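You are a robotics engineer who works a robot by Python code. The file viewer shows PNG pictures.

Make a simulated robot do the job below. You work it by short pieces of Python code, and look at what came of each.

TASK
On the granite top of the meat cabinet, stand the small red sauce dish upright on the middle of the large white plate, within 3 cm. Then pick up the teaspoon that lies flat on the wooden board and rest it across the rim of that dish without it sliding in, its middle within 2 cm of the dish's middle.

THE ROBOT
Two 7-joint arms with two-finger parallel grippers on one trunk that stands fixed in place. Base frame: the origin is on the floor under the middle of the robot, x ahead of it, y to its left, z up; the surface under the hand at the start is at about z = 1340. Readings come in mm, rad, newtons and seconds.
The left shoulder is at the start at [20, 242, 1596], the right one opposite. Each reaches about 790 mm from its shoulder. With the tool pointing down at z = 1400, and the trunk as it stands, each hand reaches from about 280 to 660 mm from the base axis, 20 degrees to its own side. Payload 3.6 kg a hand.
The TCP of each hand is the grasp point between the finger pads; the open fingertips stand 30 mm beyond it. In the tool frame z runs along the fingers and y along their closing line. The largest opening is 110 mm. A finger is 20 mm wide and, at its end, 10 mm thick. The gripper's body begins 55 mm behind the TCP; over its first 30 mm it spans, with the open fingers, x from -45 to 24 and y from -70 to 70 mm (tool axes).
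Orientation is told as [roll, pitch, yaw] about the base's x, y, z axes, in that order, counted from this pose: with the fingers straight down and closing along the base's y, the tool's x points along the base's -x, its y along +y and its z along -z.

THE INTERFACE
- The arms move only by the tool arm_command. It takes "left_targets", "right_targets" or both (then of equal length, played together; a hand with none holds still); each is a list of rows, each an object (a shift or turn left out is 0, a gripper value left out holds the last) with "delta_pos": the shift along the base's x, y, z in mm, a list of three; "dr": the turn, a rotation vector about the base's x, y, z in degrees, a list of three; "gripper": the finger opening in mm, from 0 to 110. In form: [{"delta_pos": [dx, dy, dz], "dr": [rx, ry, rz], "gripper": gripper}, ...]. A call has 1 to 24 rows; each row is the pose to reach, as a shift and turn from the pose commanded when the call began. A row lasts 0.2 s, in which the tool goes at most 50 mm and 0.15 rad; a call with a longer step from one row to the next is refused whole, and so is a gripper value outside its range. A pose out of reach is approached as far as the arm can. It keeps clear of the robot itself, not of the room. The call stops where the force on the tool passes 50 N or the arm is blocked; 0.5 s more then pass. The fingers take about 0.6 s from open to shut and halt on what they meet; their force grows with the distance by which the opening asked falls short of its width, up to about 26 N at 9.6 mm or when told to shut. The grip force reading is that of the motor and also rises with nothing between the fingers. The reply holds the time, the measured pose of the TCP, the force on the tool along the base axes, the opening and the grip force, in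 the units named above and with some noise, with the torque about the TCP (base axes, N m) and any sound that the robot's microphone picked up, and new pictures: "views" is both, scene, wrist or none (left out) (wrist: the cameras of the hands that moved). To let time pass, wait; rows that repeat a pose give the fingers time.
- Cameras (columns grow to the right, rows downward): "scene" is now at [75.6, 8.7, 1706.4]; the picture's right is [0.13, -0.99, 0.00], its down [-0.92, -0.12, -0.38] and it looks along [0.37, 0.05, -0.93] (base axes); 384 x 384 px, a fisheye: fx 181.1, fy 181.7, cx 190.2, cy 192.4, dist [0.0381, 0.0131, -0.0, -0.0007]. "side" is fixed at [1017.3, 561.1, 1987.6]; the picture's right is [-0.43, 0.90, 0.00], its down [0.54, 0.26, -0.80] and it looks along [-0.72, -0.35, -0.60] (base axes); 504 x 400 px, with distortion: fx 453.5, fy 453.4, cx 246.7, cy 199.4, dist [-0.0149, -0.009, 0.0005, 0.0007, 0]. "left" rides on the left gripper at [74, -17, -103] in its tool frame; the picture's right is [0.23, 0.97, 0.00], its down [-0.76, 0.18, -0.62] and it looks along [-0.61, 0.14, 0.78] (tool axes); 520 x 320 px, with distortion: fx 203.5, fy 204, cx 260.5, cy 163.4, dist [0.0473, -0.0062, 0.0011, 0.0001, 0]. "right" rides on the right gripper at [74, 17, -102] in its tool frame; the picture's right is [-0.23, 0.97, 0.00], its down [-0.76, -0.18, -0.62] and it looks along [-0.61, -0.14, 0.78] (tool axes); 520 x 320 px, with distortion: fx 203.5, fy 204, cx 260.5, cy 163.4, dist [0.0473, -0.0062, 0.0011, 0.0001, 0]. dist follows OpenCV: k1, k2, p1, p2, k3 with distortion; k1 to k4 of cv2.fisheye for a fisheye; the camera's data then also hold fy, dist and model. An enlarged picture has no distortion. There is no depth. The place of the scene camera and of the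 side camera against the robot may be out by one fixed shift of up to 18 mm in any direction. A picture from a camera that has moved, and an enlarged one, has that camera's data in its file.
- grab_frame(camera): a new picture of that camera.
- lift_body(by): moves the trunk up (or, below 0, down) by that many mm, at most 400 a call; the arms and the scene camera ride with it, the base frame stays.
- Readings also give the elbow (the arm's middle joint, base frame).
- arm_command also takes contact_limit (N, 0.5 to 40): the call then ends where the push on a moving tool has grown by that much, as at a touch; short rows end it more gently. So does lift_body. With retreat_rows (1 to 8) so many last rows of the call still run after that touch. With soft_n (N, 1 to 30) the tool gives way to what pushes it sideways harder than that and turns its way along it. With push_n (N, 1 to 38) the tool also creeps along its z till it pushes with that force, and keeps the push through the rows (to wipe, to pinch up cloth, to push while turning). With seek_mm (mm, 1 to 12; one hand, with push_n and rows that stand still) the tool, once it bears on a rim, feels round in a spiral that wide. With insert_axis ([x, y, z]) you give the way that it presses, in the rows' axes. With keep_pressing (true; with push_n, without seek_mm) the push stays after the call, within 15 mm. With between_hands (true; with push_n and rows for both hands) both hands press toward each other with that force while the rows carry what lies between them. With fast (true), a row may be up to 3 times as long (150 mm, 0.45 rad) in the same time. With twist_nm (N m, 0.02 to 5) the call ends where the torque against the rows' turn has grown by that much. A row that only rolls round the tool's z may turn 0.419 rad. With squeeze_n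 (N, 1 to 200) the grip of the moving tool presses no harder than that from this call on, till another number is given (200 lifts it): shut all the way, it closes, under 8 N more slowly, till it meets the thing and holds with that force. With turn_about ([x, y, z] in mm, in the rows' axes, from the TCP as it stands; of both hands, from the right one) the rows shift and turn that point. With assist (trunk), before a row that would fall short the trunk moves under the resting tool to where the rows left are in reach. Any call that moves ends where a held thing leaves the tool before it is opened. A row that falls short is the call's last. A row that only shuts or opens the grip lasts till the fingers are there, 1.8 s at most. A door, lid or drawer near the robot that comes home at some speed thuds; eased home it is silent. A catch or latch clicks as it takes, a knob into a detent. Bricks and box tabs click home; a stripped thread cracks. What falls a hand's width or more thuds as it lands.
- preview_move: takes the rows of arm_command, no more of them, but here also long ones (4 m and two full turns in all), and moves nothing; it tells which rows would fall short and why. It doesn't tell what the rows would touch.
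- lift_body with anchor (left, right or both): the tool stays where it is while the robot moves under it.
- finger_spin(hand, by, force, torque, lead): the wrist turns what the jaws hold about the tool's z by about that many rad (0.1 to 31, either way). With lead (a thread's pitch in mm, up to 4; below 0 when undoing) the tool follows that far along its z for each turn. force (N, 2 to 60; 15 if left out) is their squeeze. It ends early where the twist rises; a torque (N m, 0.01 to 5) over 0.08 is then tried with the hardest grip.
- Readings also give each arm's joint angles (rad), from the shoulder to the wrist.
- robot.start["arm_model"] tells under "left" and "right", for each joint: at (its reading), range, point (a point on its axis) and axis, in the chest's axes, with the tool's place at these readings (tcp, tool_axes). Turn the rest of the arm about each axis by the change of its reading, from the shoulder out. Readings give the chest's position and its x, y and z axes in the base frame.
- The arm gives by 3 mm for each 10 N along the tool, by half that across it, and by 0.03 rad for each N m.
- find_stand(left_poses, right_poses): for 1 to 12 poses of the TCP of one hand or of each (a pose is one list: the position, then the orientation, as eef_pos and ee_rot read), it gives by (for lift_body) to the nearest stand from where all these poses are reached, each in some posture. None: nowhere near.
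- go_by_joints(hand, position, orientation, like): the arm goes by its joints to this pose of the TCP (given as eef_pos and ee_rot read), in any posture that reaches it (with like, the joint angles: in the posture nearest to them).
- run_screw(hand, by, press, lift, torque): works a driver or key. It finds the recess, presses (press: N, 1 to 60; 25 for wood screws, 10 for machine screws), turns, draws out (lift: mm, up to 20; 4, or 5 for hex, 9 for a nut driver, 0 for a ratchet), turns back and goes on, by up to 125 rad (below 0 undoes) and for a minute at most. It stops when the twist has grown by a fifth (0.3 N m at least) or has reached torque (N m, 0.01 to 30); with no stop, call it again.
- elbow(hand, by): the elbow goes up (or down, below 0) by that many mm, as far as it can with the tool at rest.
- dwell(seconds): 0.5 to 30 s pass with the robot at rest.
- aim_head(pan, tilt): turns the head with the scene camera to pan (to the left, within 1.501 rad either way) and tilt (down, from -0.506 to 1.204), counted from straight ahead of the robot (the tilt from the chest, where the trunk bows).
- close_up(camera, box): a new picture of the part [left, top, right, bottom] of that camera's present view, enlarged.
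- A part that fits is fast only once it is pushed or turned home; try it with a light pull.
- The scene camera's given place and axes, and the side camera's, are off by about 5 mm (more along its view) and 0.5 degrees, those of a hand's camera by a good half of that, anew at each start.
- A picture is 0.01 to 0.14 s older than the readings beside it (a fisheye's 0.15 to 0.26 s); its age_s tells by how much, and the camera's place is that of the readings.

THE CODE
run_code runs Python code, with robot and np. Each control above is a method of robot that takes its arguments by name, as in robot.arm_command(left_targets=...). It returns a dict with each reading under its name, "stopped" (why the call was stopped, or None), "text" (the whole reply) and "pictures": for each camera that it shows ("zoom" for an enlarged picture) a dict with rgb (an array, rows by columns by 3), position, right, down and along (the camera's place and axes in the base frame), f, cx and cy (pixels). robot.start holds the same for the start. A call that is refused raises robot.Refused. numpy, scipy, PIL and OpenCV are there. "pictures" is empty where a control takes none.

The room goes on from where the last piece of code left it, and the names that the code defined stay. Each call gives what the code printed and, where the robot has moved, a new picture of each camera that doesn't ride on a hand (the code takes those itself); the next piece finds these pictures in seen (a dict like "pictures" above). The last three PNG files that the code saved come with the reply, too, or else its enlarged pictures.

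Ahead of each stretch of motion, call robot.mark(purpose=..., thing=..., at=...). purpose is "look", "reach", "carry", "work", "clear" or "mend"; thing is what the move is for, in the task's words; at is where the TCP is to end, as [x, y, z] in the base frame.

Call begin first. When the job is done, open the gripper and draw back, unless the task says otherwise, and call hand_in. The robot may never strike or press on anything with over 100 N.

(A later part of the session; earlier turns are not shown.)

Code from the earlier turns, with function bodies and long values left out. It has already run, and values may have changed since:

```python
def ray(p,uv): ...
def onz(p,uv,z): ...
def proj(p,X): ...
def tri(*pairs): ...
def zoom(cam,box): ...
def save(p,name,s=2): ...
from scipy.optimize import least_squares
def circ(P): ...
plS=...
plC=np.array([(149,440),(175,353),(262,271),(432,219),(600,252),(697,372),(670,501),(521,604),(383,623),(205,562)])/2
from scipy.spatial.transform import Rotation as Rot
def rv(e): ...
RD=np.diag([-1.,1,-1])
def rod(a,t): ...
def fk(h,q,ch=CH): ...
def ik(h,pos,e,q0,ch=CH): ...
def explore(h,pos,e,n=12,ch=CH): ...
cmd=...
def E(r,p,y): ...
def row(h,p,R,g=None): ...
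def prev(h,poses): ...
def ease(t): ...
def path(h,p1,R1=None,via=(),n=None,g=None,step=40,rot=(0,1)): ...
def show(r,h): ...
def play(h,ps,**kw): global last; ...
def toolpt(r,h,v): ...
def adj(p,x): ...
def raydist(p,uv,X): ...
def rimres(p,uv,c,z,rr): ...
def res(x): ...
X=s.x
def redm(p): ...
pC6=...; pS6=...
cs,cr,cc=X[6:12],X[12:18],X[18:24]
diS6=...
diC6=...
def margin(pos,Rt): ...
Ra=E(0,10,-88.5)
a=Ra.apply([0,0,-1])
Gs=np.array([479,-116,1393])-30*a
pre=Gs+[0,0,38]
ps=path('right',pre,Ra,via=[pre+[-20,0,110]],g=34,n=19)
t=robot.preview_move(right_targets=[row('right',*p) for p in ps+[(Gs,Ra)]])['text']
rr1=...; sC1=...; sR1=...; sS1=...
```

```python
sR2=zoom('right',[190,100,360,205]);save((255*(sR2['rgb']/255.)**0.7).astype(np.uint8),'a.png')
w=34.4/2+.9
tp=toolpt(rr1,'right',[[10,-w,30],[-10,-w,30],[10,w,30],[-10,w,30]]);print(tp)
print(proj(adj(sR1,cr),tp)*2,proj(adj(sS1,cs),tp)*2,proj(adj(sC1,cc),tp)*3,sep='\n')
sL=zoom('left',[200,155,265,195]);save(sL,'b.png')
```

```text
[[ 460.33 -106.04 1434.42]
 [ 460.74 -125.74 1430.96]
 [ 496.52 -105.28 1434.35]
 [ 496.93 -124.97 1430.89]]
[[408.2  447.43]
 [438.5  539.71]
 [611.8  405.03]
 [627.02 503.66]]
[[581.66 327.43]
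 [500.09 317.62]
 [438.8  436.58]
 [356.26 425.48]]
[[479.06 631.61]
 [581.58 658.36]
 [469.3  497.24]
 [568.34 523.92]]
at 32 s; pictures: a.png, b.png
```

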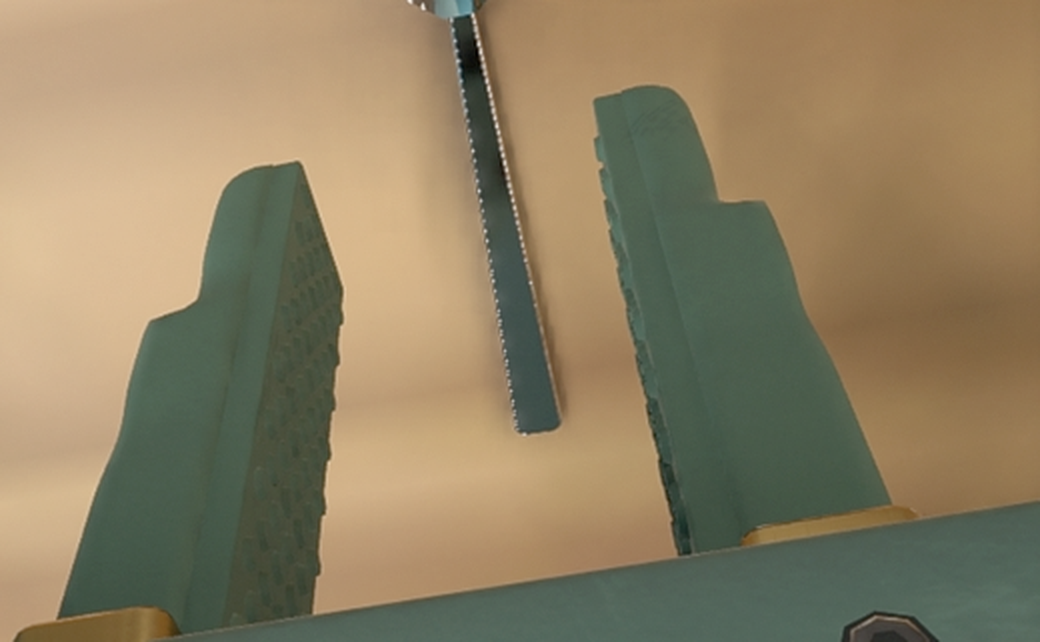

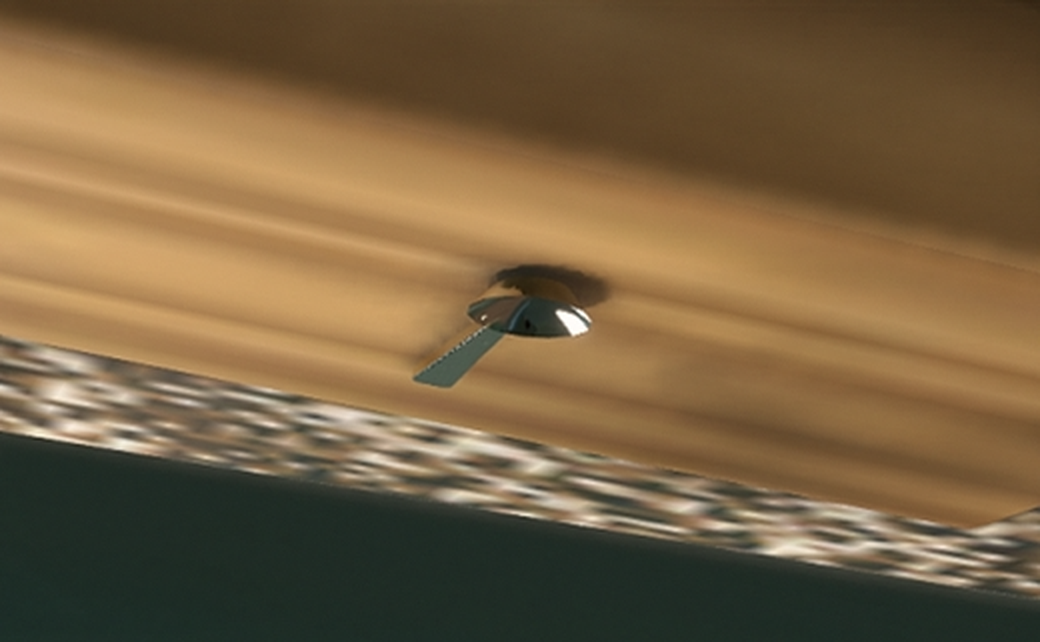

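```python
def res2(x):
    o=[res(x[:44])];cl,cs,cr,cc=x[0:6],x[6:12],x[12:18],x[18:24];st=x[37];A=x[38:41];Bp=x[41:44];N=x[44:47];D=x[47:50];w=17.2+st
    for p,c,v,uv in [(sR2,cr,[10,-w,30],(300/2,161/2)),(sR2,cr,[-10,-w,30],(343/2,290/2)),(sR2,cr,[10,w,30],(594/2,98/2)),(sS1,cs,[10,-w,30],(581/2,331/2)),(sS1,cs,[-10,-w,30],(502/2,321/2)),(sS1,cs,[10,w,30],(441/2,438/2)),(sC1,cc,[10,w,30],(464/3,501/3))]:
        o.append(raydist(adj(p,c),uv,toolpt(rr1,'right',v))/.4)
    for p,c,uv,Q in [(sR2,cr,(539/2,432/2),A),(sR2,cr,(462/2,17/2),N),(sR1,cr,(494/2,202/2),Bp),(sS1,cs,(278/2,478/2),A),(sS1,cs,(568/2,577/2),N),(sS1,cs,(720/2,598/2),Bp),(sC1,cc,(732/3,782/3),A),(sC1,cc,(215/3,716/3),Bp),(sC1,cc,(375/3,738/3),N),(sL,cl,(432/2,383/2),A)]:
        o.append(raydist(adj(p,c),uv,Q)/.7)
    o.append(rimres(adj(pS6,cs),diS6,D[:2],D[2],x[25])/.9);o.append(rimres(adj(pC6,cc),diC6,D[:2],D[2],x[25])/.9)
    return np.concatenate(o)
s=least_squares(res2,np.r_[X[:44],478,-100,1398,453,176,1370]);X=s.x;sd=np.sqrt(np.diag(np.linalg.inv(s.jac.T@s.jac)))
print(2*s.cost,len(s.fun));print(X[:24].reshape(4,6));print(X[24:26],X[32:36]);print(X[38:].reshape(-1,3),sd[38:].reshape(-1,3))
cl,cs,cr,cc=X[0:6],X[6:12],X[12:18],X[18:24]
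A,Bp,N,D=X[38:].reshape(-1,3)
print(np.linalg.norm(Bp-A),np.linalg.norm(N-A),np.degrees(np.arctan2(*(Bp-A)[[1,0]])))
print(onz(adj(sR2,cr),np.array([(515,430),(562,426),(451,20),(473,15)])/2,1394))
```

```text
137.01650423063552 312
[[-0.62  1.78  1.22 -0.12  0.05 -0.11]
 [-3.03  4.72 15.96 -0.03 -0.17  0.22]
 [-1.39 -2.02 -4.43 -0.52 -0.05 -0.22]
 [ 3.09 -6.05  8.52  0.09  0.64  0.04]]
[1365.42   41.59] [ 453.6   177.83 1358.47  109.68]
[[ 480.4  -173.09 1394.5 ]
 [ 479.49  -68.79 1399.11]
 [ 481.13 -101.85 1395.59]
 [ 452.45  175.5  1369.95]] [[0.42 0.51 0.51]
 [0.48 0.45 0.62]
 [0.51 0.52 0.7 ]
 [0.47 0.42 0.43]]
104.40297556252445 71.25778468676275 90.50080882820829
[[ 476.09 -172.53 1394.  ]
 [ 484.12 -173.12 1394.  ]
 [ 478.54 -102.45 1394.  ]
 [ 481.8  -102.35 1394.  ]]
at 32 s; pictures: none, as the robot has not moved
```

```python
off=cmd['right'][0]-np.array(rr1['right_eef_pos']);print(off)
Ra=E(0,10,-89.5);a=Ra.apply([0,0,-1])
Gs=np.array([480.2,-117.5,1393.7])-30*a;print(Gs)
robot.mark(purpose='reach',thing='teaspoon',at=[float(v) for v in Gs])
r=play('right',path('right',Gs+off+[0,0,6],Ra,n=5,g=26))
p0=cmd['right'][0].copy()
r=play('right',[(p0+[0,0,-d],Ra) for d in (1.5,3,4,5,6,7,8,9,10,11)],contact_limit=2.5)
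sS2=zoom('side',[30,165,114,232]);save(sS2,'b.png')
sC2=zoom('scene',[225,72,289,136]);save(sC2,'c.png',3)
sR3=zoom('right',[170,30,380,180]);save((255*(sR3['rgb']/255.)**0.7).astype(np.uint8),'a.png')
```

```text
[ 0.34 -0.51 -1.66]
[ 480.25 -122.71 1423.24]
t 33.4 stopped None pos [479.3, -123.5, 1427.8] rot [ -0.11  10.03 -89.67] F [-0.6, 0.3, 0.6] T [-0.01, -0.02, 0.01] w 25.8 gf 0.1 q [1.468, 0.546, -1.34, 1.564, -2.203, 1.951, -1.206] chest [1.0, 0.2, 1591.7]
t 35.6 stopped stopped in row 8 (right hand): the force on the tool changed by as much as was asked; the commanded pose now lies on the row's line, as far along as the tool got pos [479.1, -123.4, 1421.4] rot [  0.    10.03 -89.67] F [0.1, 1.3, 1.0] T [0.02, -0.02, -0.03] w 25.8 gf 0.3 q [1.454, 0.546, -1.344, 1.566, -2.208, 1.936, -1.199] chest [0.8, 0.3, 1591.7]
at 36 s; pictures: scene, side, b.png, c.png, a.png
```

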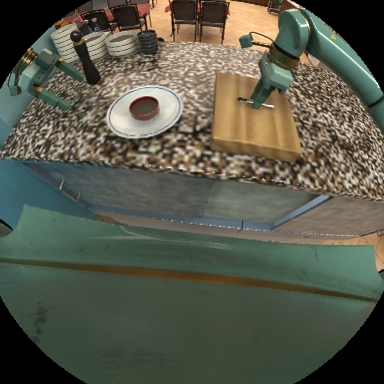

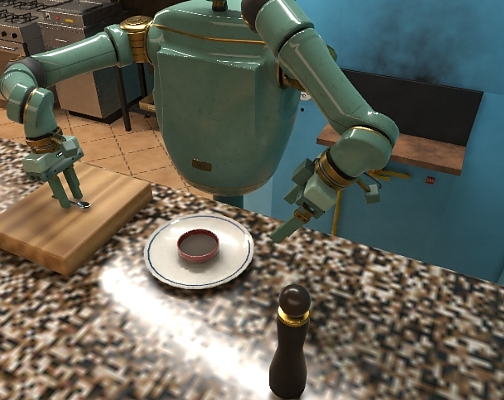

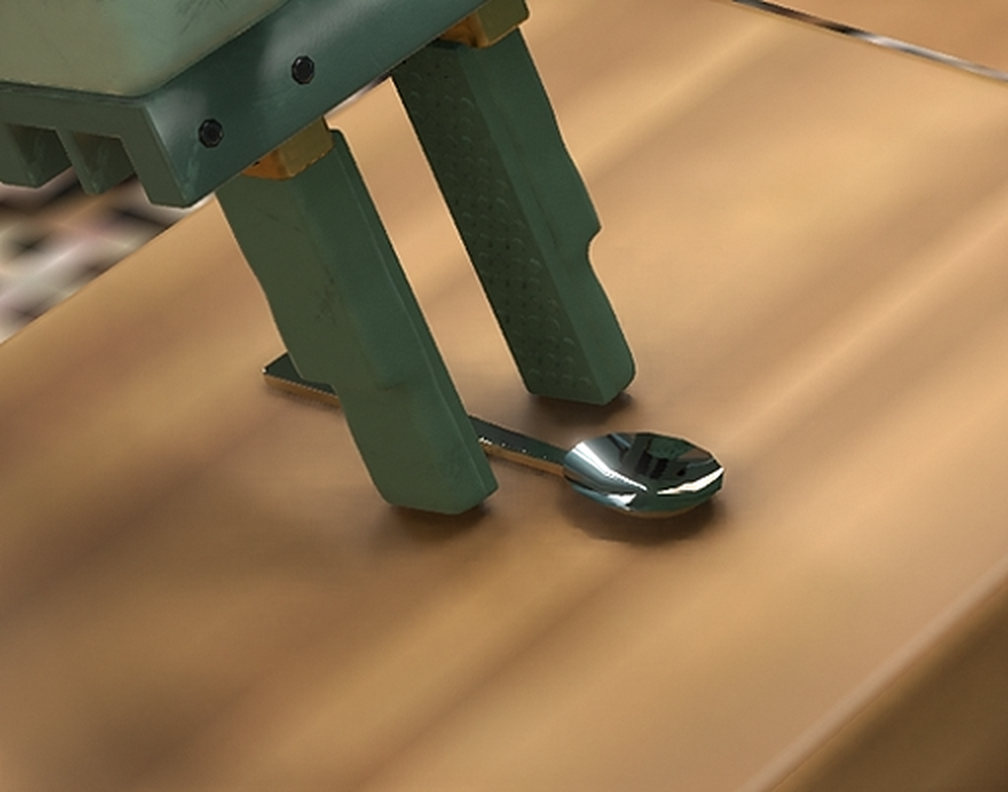

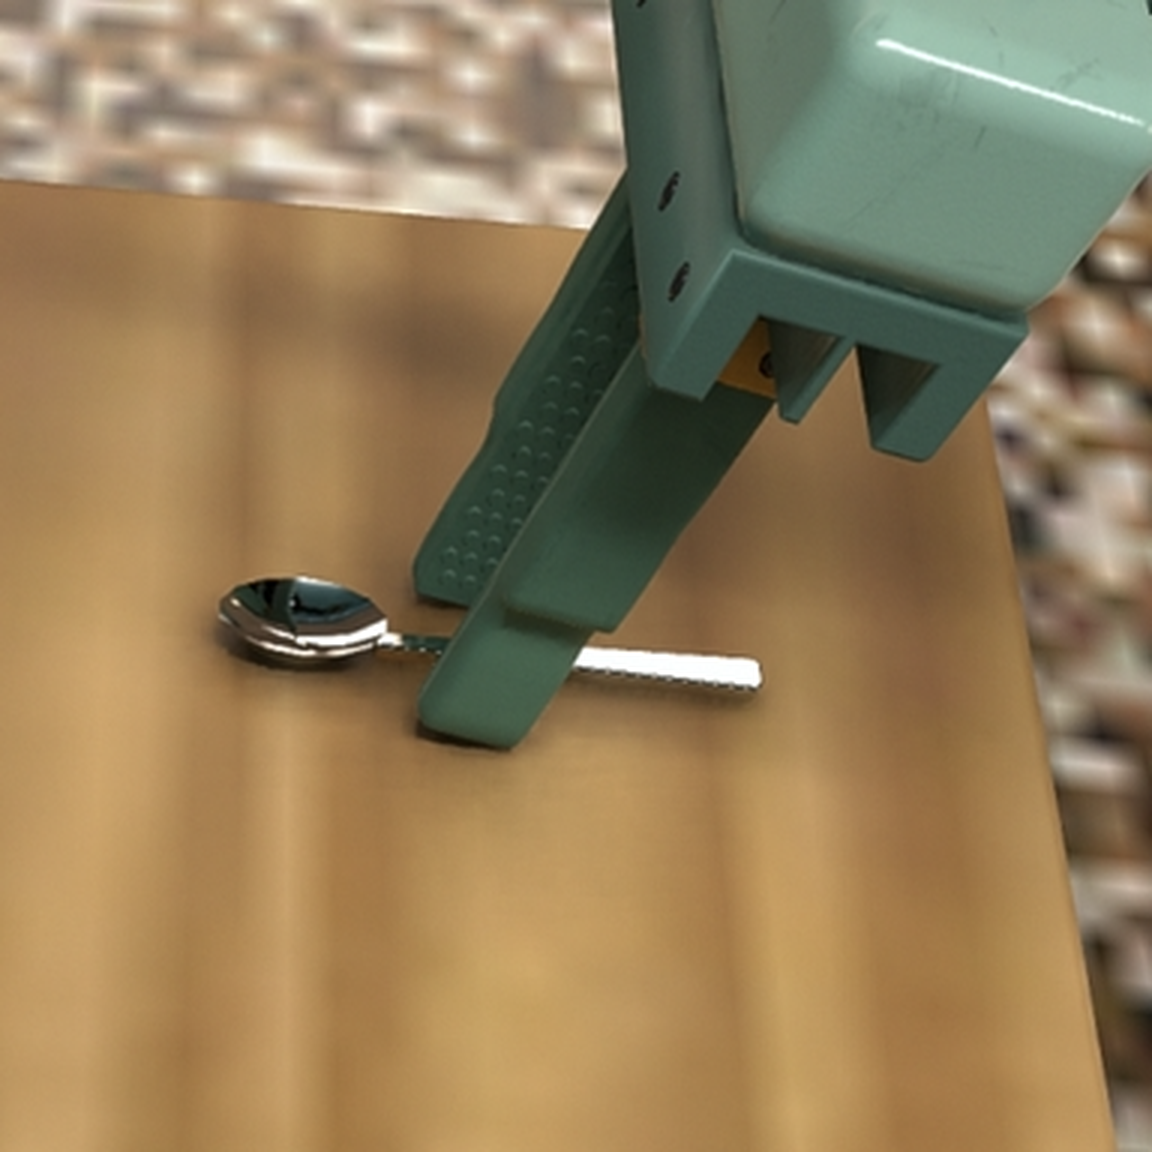

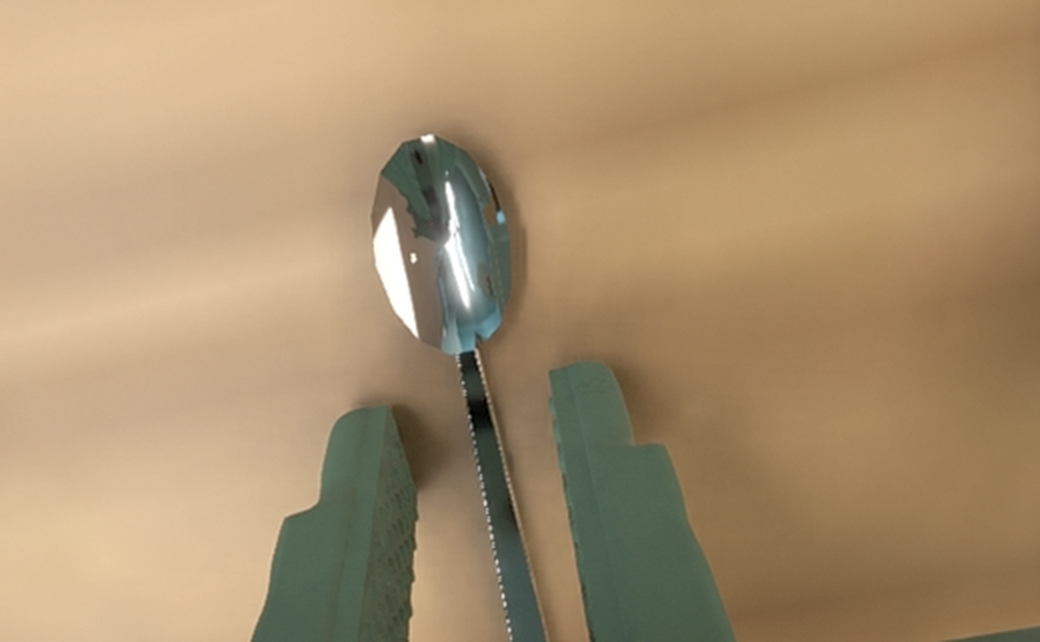

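```python
print(cmd['right'][0])
r=play('right',[(cmd['right'][0]+[0,0,0.3],cmd['right'][1],0)],squeeze_n=14);rg2=dict(r)
sS3=zoom('side',[30,165,114,232]);save(sS3,'b.png')
sC3=zoom('scene',[225,72,289,136]);save(sC3,'c.png',3)
sR4=zoom('right',[170,30,380,180]);save((255*(sR4['rgb']/255.)**0.7).astype(np.uint8),'a.png')
```

```text
[ 479.1 -123.4 1421.4]
t 37.0 stopped None pos [479.5, -123.6, 1421.8] rot [ -0.11  10.03 -89.67] F [-0.1, -0.3, -1.1] T [-0.02, 0.05, -0.01] w 4.4 gf 25.6 q [1.456, 0.546, -1.346, 1.564, -2.206, 1.937, -1.201] chest [1.0, 0.3, 1591.7]
at 37 s; pictures: scene, side, b.png, c.png, a.png
```

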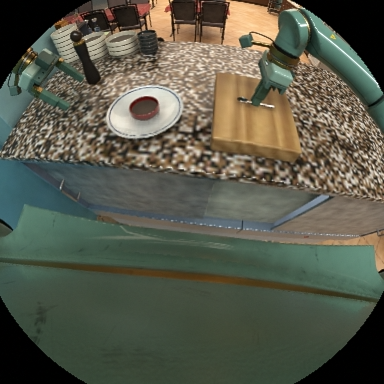

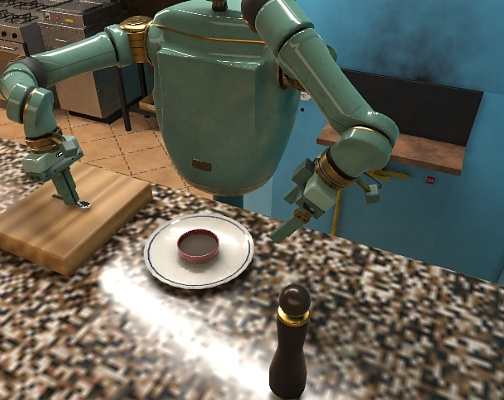

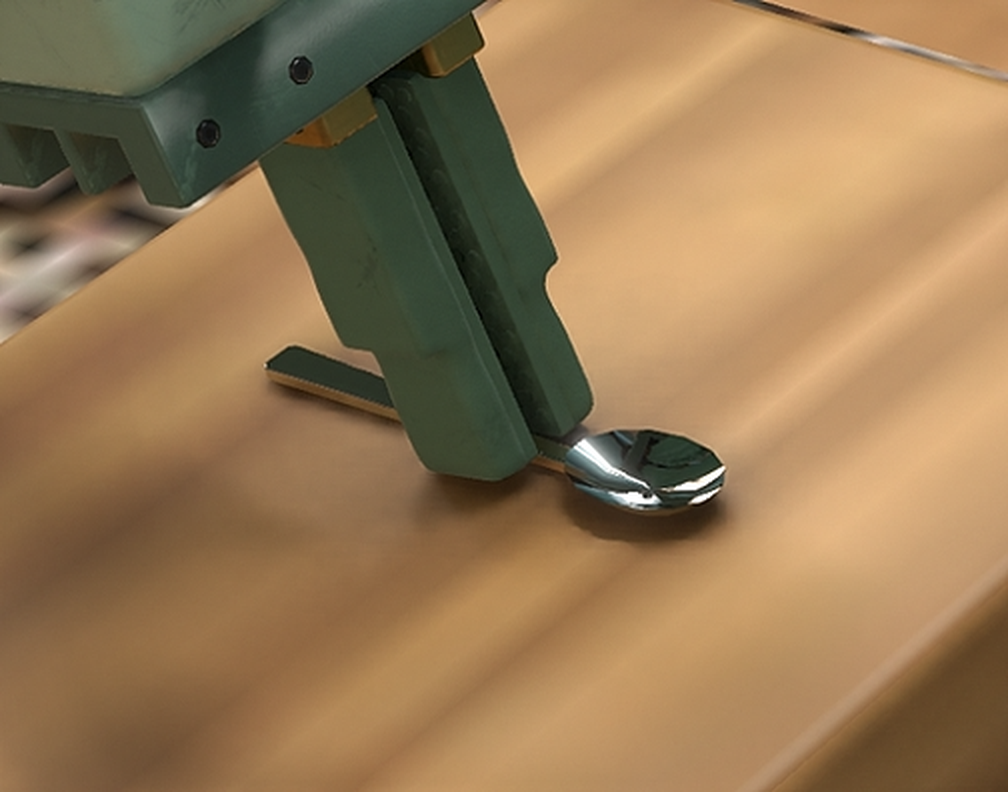

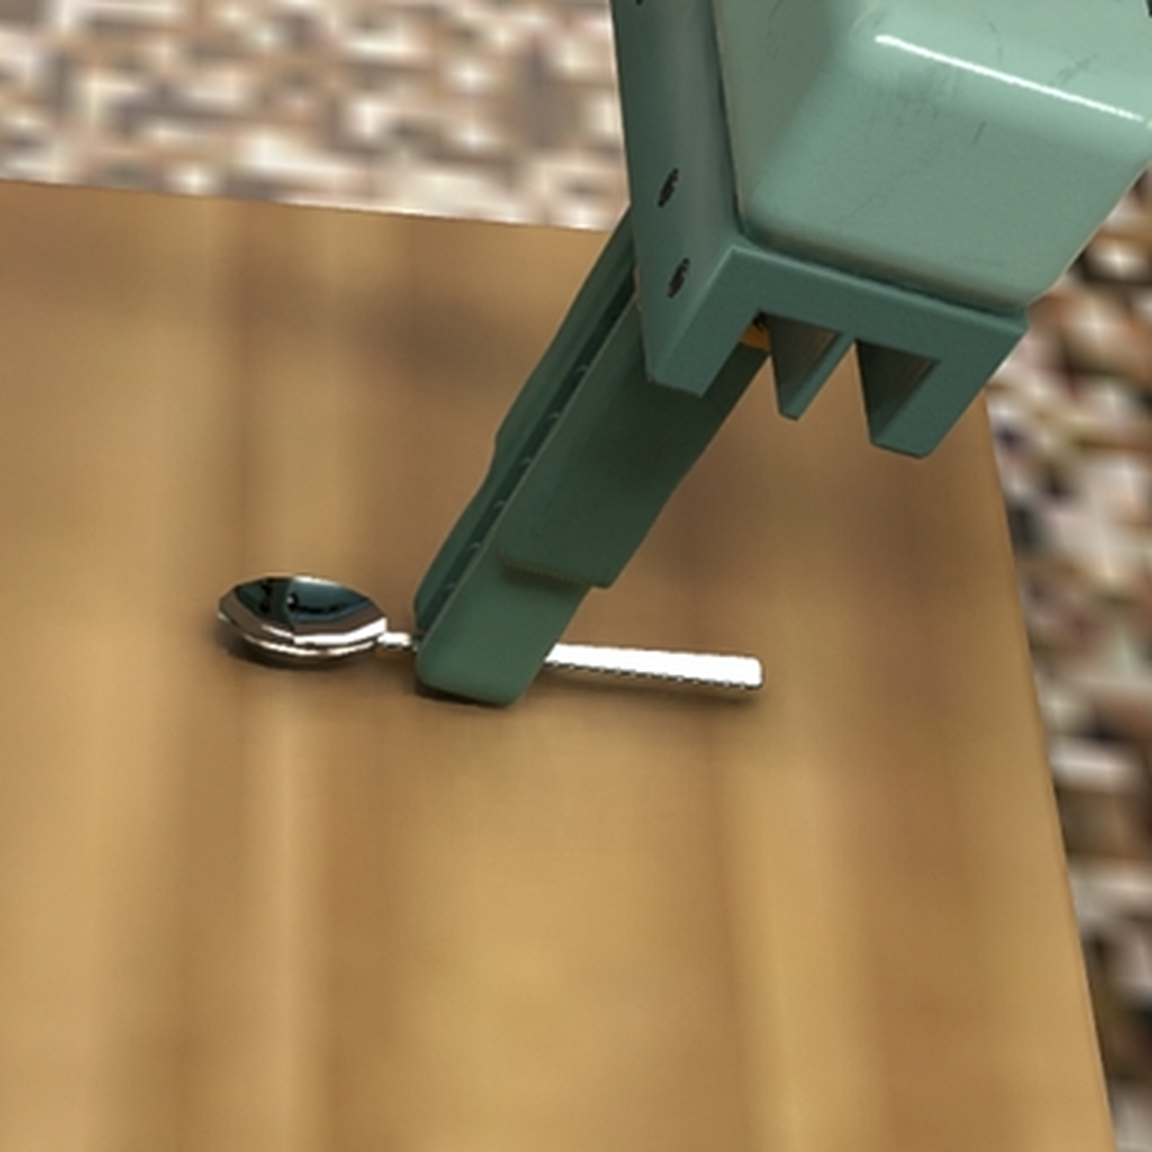

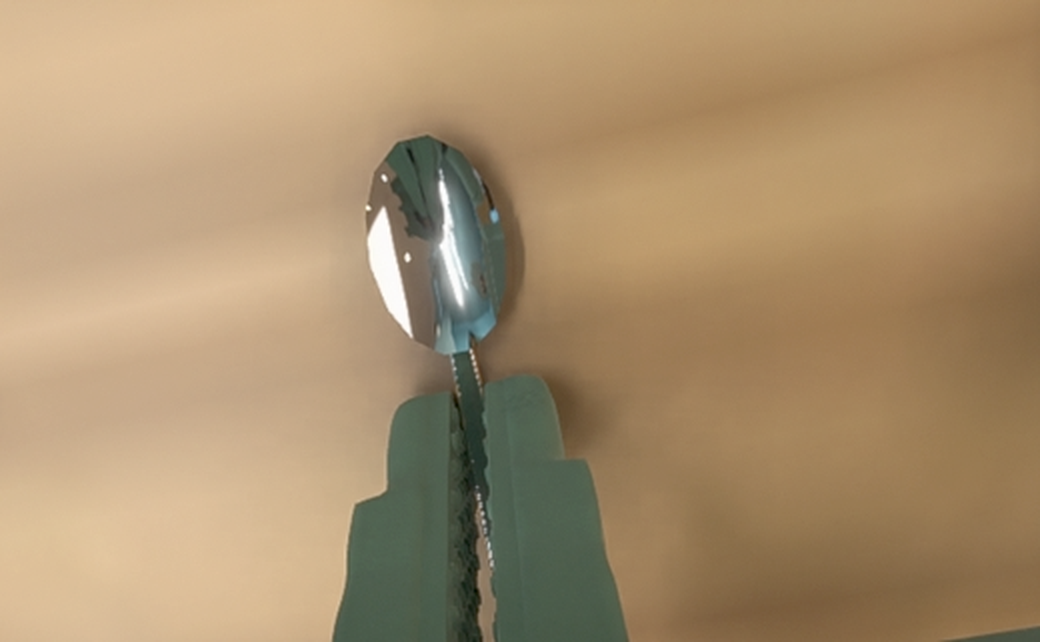

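```python
Rb=E(0,10,-106);u=E(0,0,-106).apply([-1,0,0])
Ps=np.array([D[0],D[1],1370+31.6])+1.2*u
ps=path('right',Ps+[0,0,11],Rb,via=[cmd['right'][0]+[0,0,35],cmd['right'][0]+[0,10,32],Ps+[0,-15,58]],n=22,rot=(0.2,0.9))
t=robot.preview_move(right_targets=[row('right',*p) for p in ps+[(Ps,Rb)]])['text'];print(t);print(np.array([p[0] for p in ps]).round().T)
if 'every row' in t:
    robot.mark(purpose='carry',thing='teaspoon',at=[float(v) for v in Ps])
    r=play('right',ps);rh=dict(r);print(Ps)
    sS4=zoom('side',[158,205,242,272]);save(sS4,'b.png')
    sC4=zoom('scene',[114,74,178,138]);save(sC4,'c.png',3)
    sR5=zoom('right',[170,30,380,180]);save((255*(sR5['rgb']/255.)**0.7).astype(np.uint8),'a.png')
```

```text
every row is in reach
[[ 479.  479.  479.  479.  479.  479.  478.  477.  476.  473.  471.  468.
   465.  462.  459.  456.  455.  454.  453.  453.  453.  453.]
 [-123. -123. -123. -123. -121. -117. -110.  -98.  -81.  -58.  -30.    3.
    38.   73.  104.  130.  150.  163.  171.  175.  176.  177.]
 [1422. 1424. 1428. 1431. 1436. 1440. 1444. 1447. 1449. 1451. 1451. 1451.
  1449. 1446. 1442. 1437. 1431. 1426. 1420. 1416. 1414. 1413.]]
t 41.7 stopped None pos [452.4, 175.8, 1412.1] rot [   0.11   10.2  -105.83] F [0.3, -0.3, 0.1] T [0.01, -0.01, 0.02] w 4.6 gf 13.8 q [1.484, -0.353, -1.372, 0.829, -2.34, 1.822, -0.705] chest [1.1, 1.1, 1593.0]
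[ 452.79  176.66 1401.6 ]
at 42 s; pictures: scene, side, b.png, c.png, a.png
```

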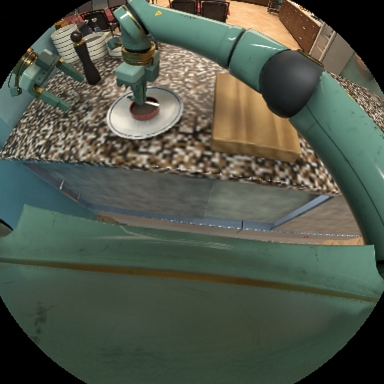

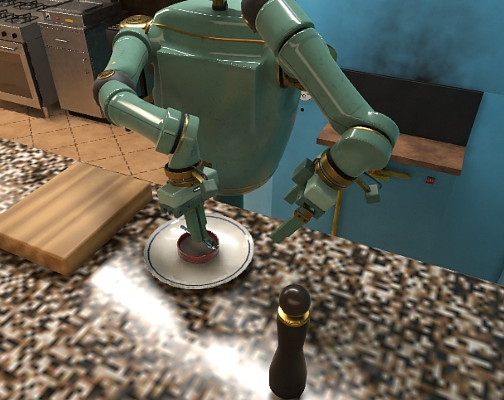

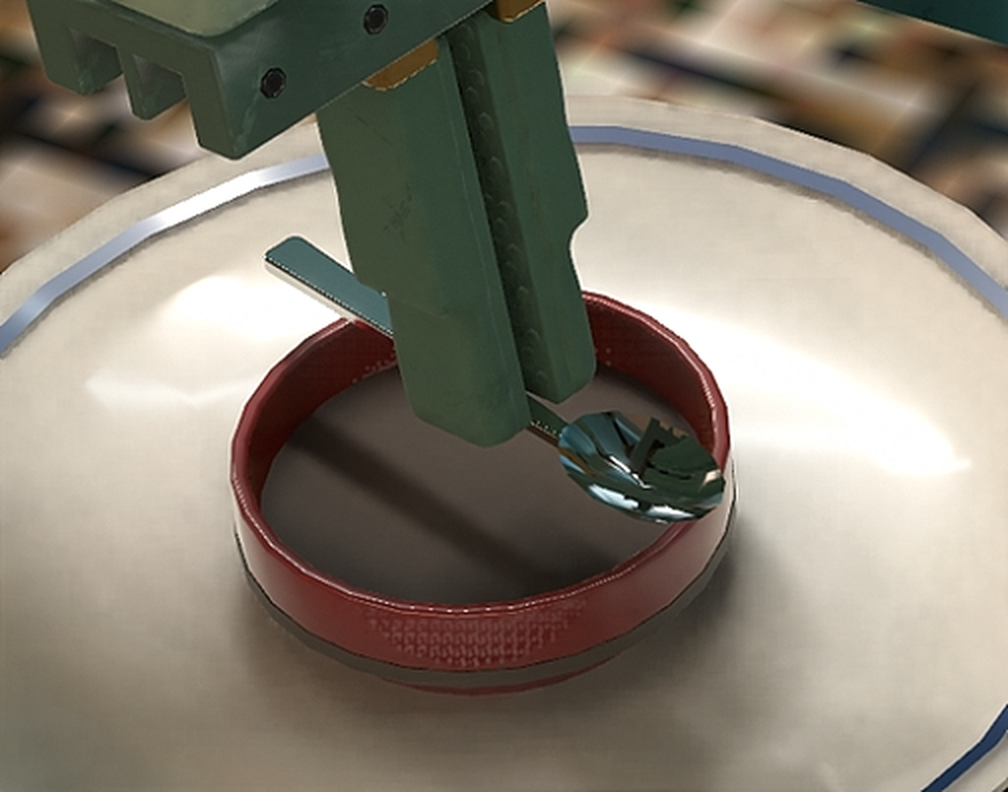

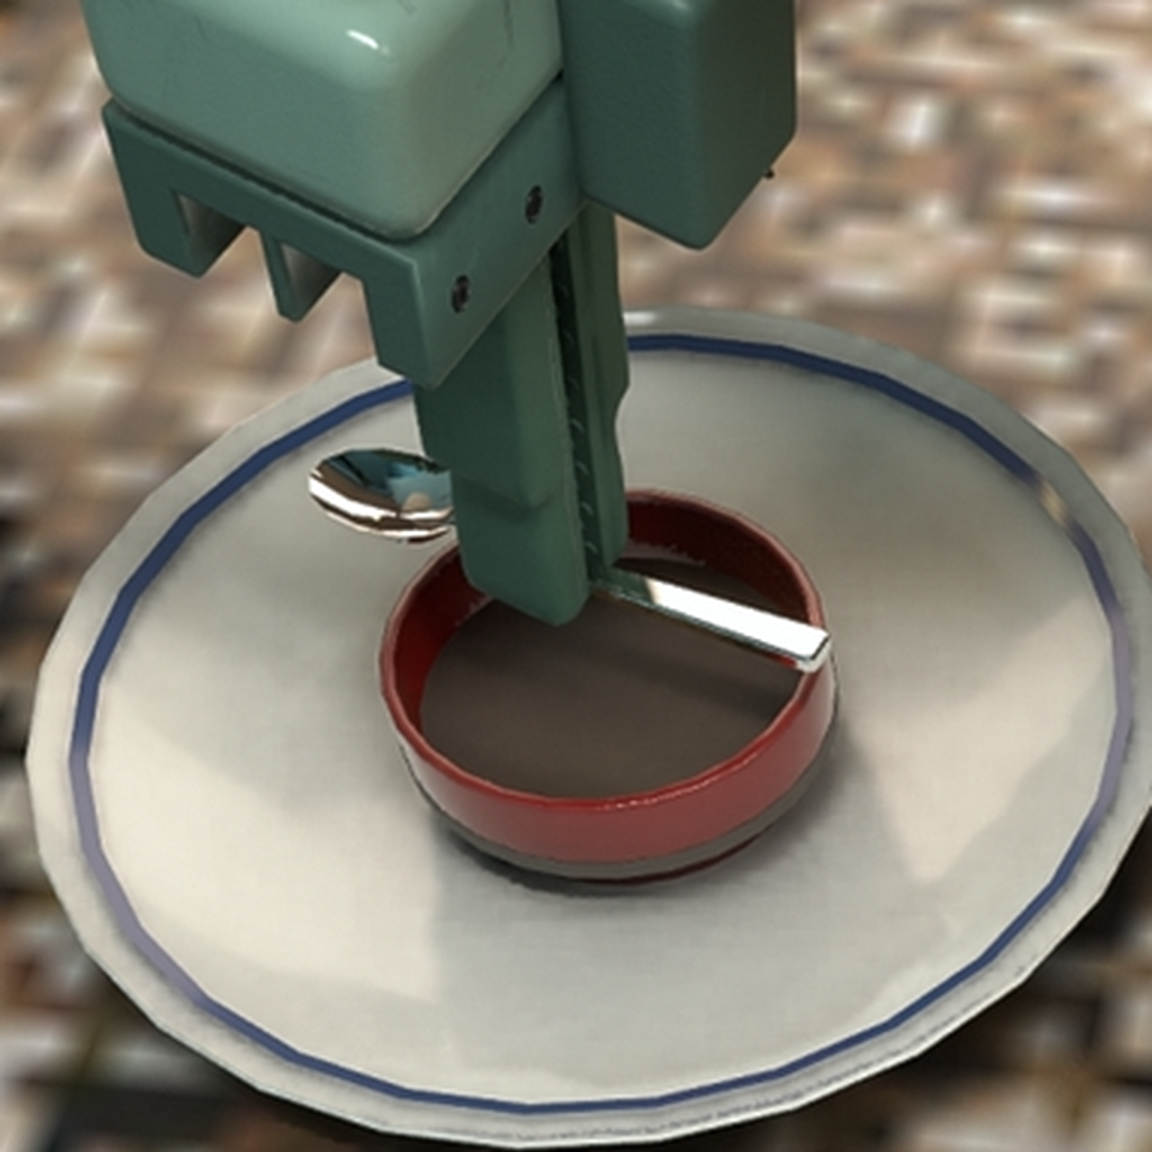

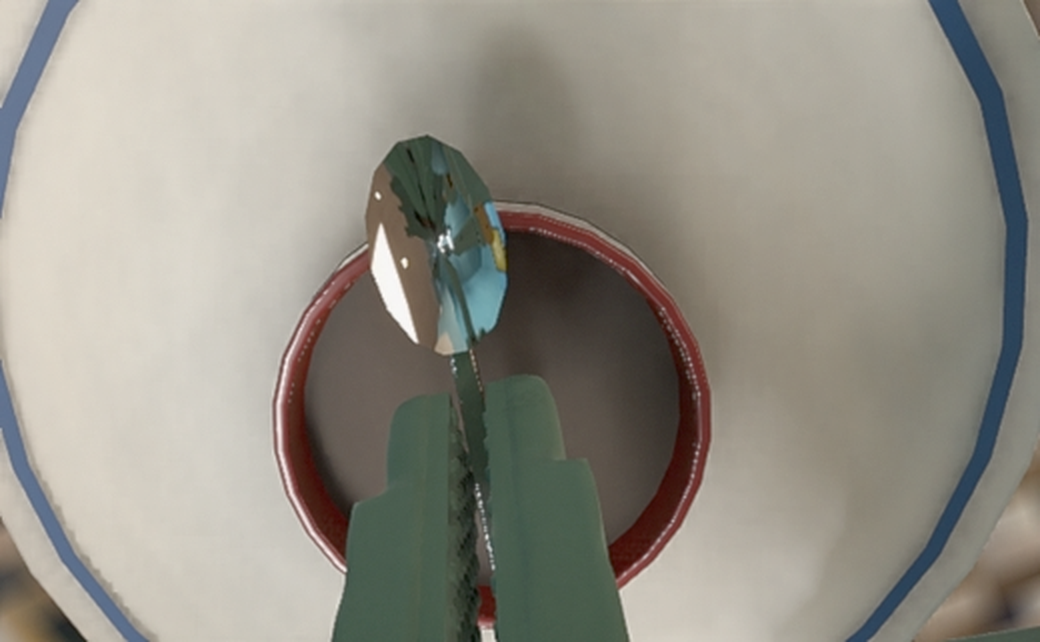

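```python
rim5=np.array([(345,574),(312,540),(285,490),(273,420),(283,358),(310,303),(345,265),(540,210),(600,236),(650,275),(690,335),(710,400),(707,465),(680,527),(640,573)])/2
for z in (1368,1370,1372): print(z,circ(onz(adj(sR5,cr),rim5,z)))
A2=tri((adj(sS4,cs),(281/2,245/2)),(adj(sC4,cc),(821/3,645/3)))
B2=tri((adj(sS4,cs),(720/2,500/2)),(adj(sC4,cc),(313/3,468/3)),(adj(sR5,cr),(424/2,135/2)))
print(A2,B2)
v=np.cross([0,0,1],u)
for Q in (A2[0],B2[0],np.array(rh['right_eef_pos']),onz(adj(sR5,cr),[(440/2,243/2)],1383)[0]): print((Q-D)@u,(Q-D)@v,Q[2]-D[2])
sL5=zoom('left',[218,92,298,142]);save(sL5,'a.png')
```

```text
1368 [452.76 173.7   42.18   0.28]
1370 [453.14 174.38  41.66   0.28]
1372 [453.52 175.05  41.14   0.27]
(array([ 439.42,  128.72, 1386.18]), [np.float64(0.466413066134136), np.float64(0.46641306613413175)]) (array([ 468.21,  228.22, 1389.58]), [np.float64(2.068877451626689), np.float64(0.7548528289772103), np.float64(2.551330367026587)])
-48.56317298142807 -0.3671436030080871 16.228717305671125
55.022914534843125 -0.6153408138236552 19.62081711280507
0.27076527291227953 0.13476272002922673 42.14552536050542
38.42840019392061 -1.2522175507592612 13.045525360505508
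at 42 s; pictures: a.png
```

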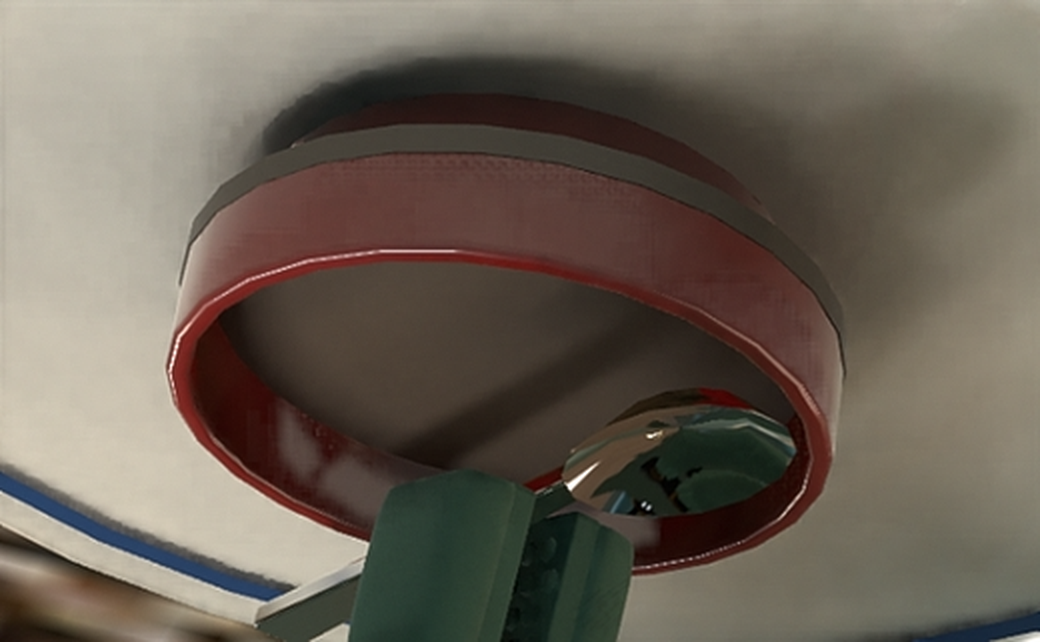

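```python
p0=cmd['right'][0].copy()+0.4*u
r=play('right',[(p0+[0,0,-d],Rb) for d in (2.5,5,7,8.3,9.2,10,10.7,11.4,12.1,12.8,13.5,14.2)],contact_limit=2)
sS5=zoom('side',[158,205,242,272]);save(sS5,'b.png')
sL6=zoom('left',[218,92,298,142]);save(sL6,'c.png')
sR6=zoom('right',[170,30,380,180]);save((255*(sR6['rgb']/255.)**0.7).astype(np.uint8),'a.png')
```

```text
t 44.5 stopped stopped in row 11 (right hand): the force on the tool changed by as much as was asked; the commanded pose now lies on the row's line, as far along as the tool got pos [453.5, 177.6, 1401.1] rot [   0.06   10.03 -105.94] F [-0.4, 1.0, 0.8] T [0.0, 0.01, 0.02] w 4.6 gf 13.4 q [1.45, -0.356, -1.349, 0.827, -2.388, 1.826, -0.712] chest [0.3, 0.5, 1590.9]
at 44 s; pictures: scene, side, b.png, c.png, a.png
```

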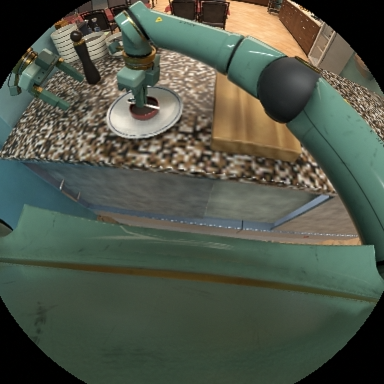

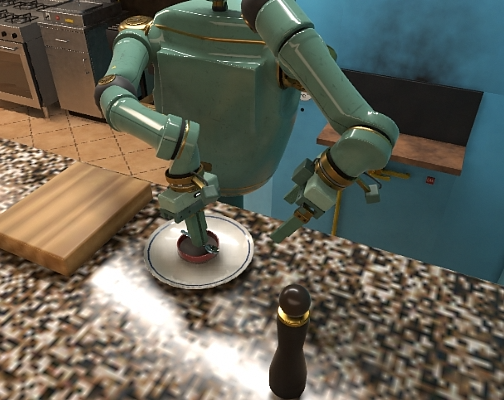

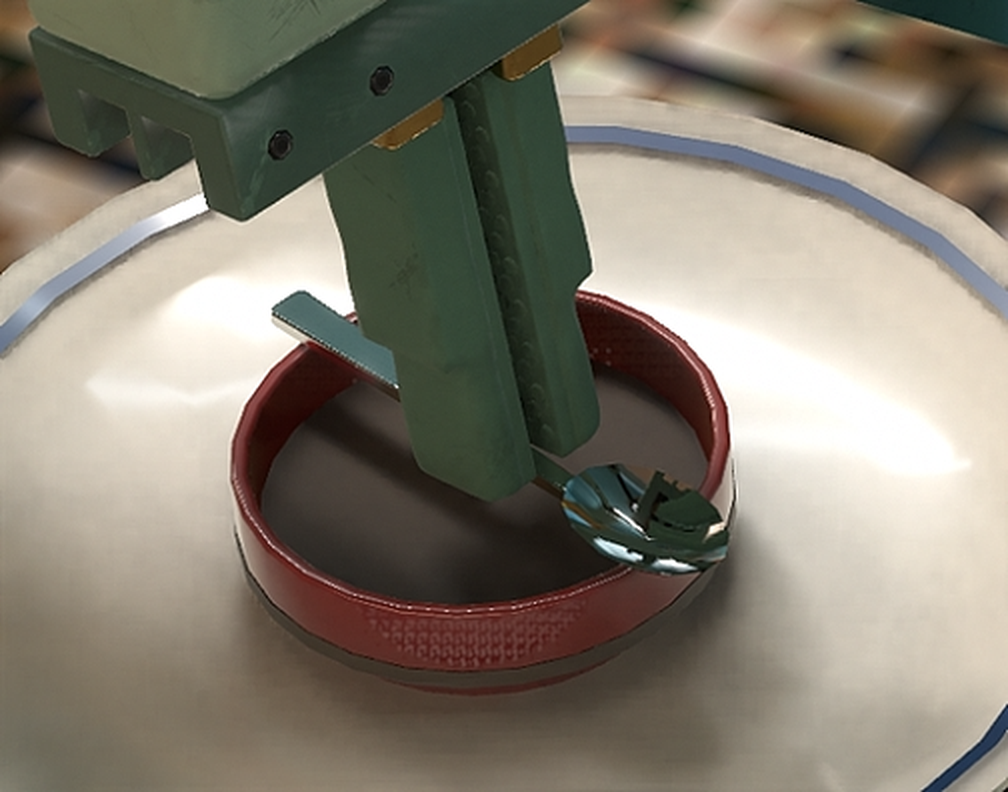

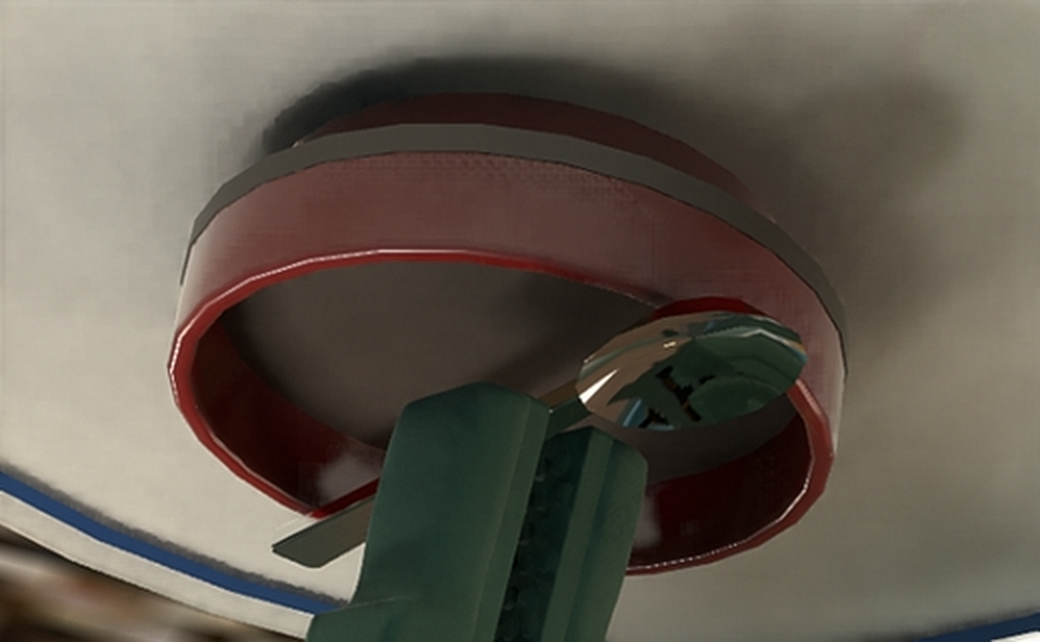

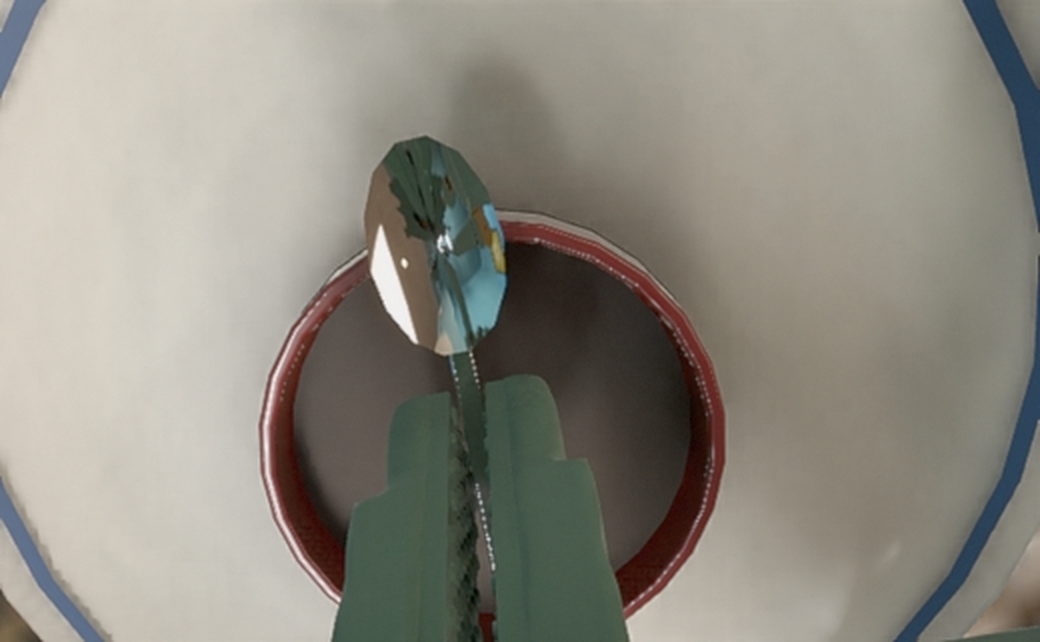

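```python
p0=cmd['right'][0].copy();Rc=cmd['right'][1];away=np.array([420,20,1530.])
robot.mark(purpose='clear',thing='teaspoon',at=[float(v) for v in away])
r=play('right',[(p0,Rc,13),(p0,Rc,26)])
sS6=zoom('side',[158,205,242,272]);save(sS6,'b.png')
sL7=zoom('left',[218,92,298,142]);save(sL7,'c.png')
sR7=zoom('right',[170,50,380,200]);save((255*(sR7['rgb']/255.)**0.7).astype(np.uint8),'a.png')
```

```text
t 45.4 stopped None pos [453.8, 177.9, 1401.0] rot [  -0.06    9.91 -105.94] F [0.1, 0.0, 0.4] T [-0.03, 0.01, 0.01] w 25.6 gf 0.1 q [1.45, -0.36, -1.349, 0.82, -2.386, 1.827, -0.716] chest [0.4, 0.5, 1590.9]
at 45 s; pictures: scene, side, b.png, c.png, a.png
```

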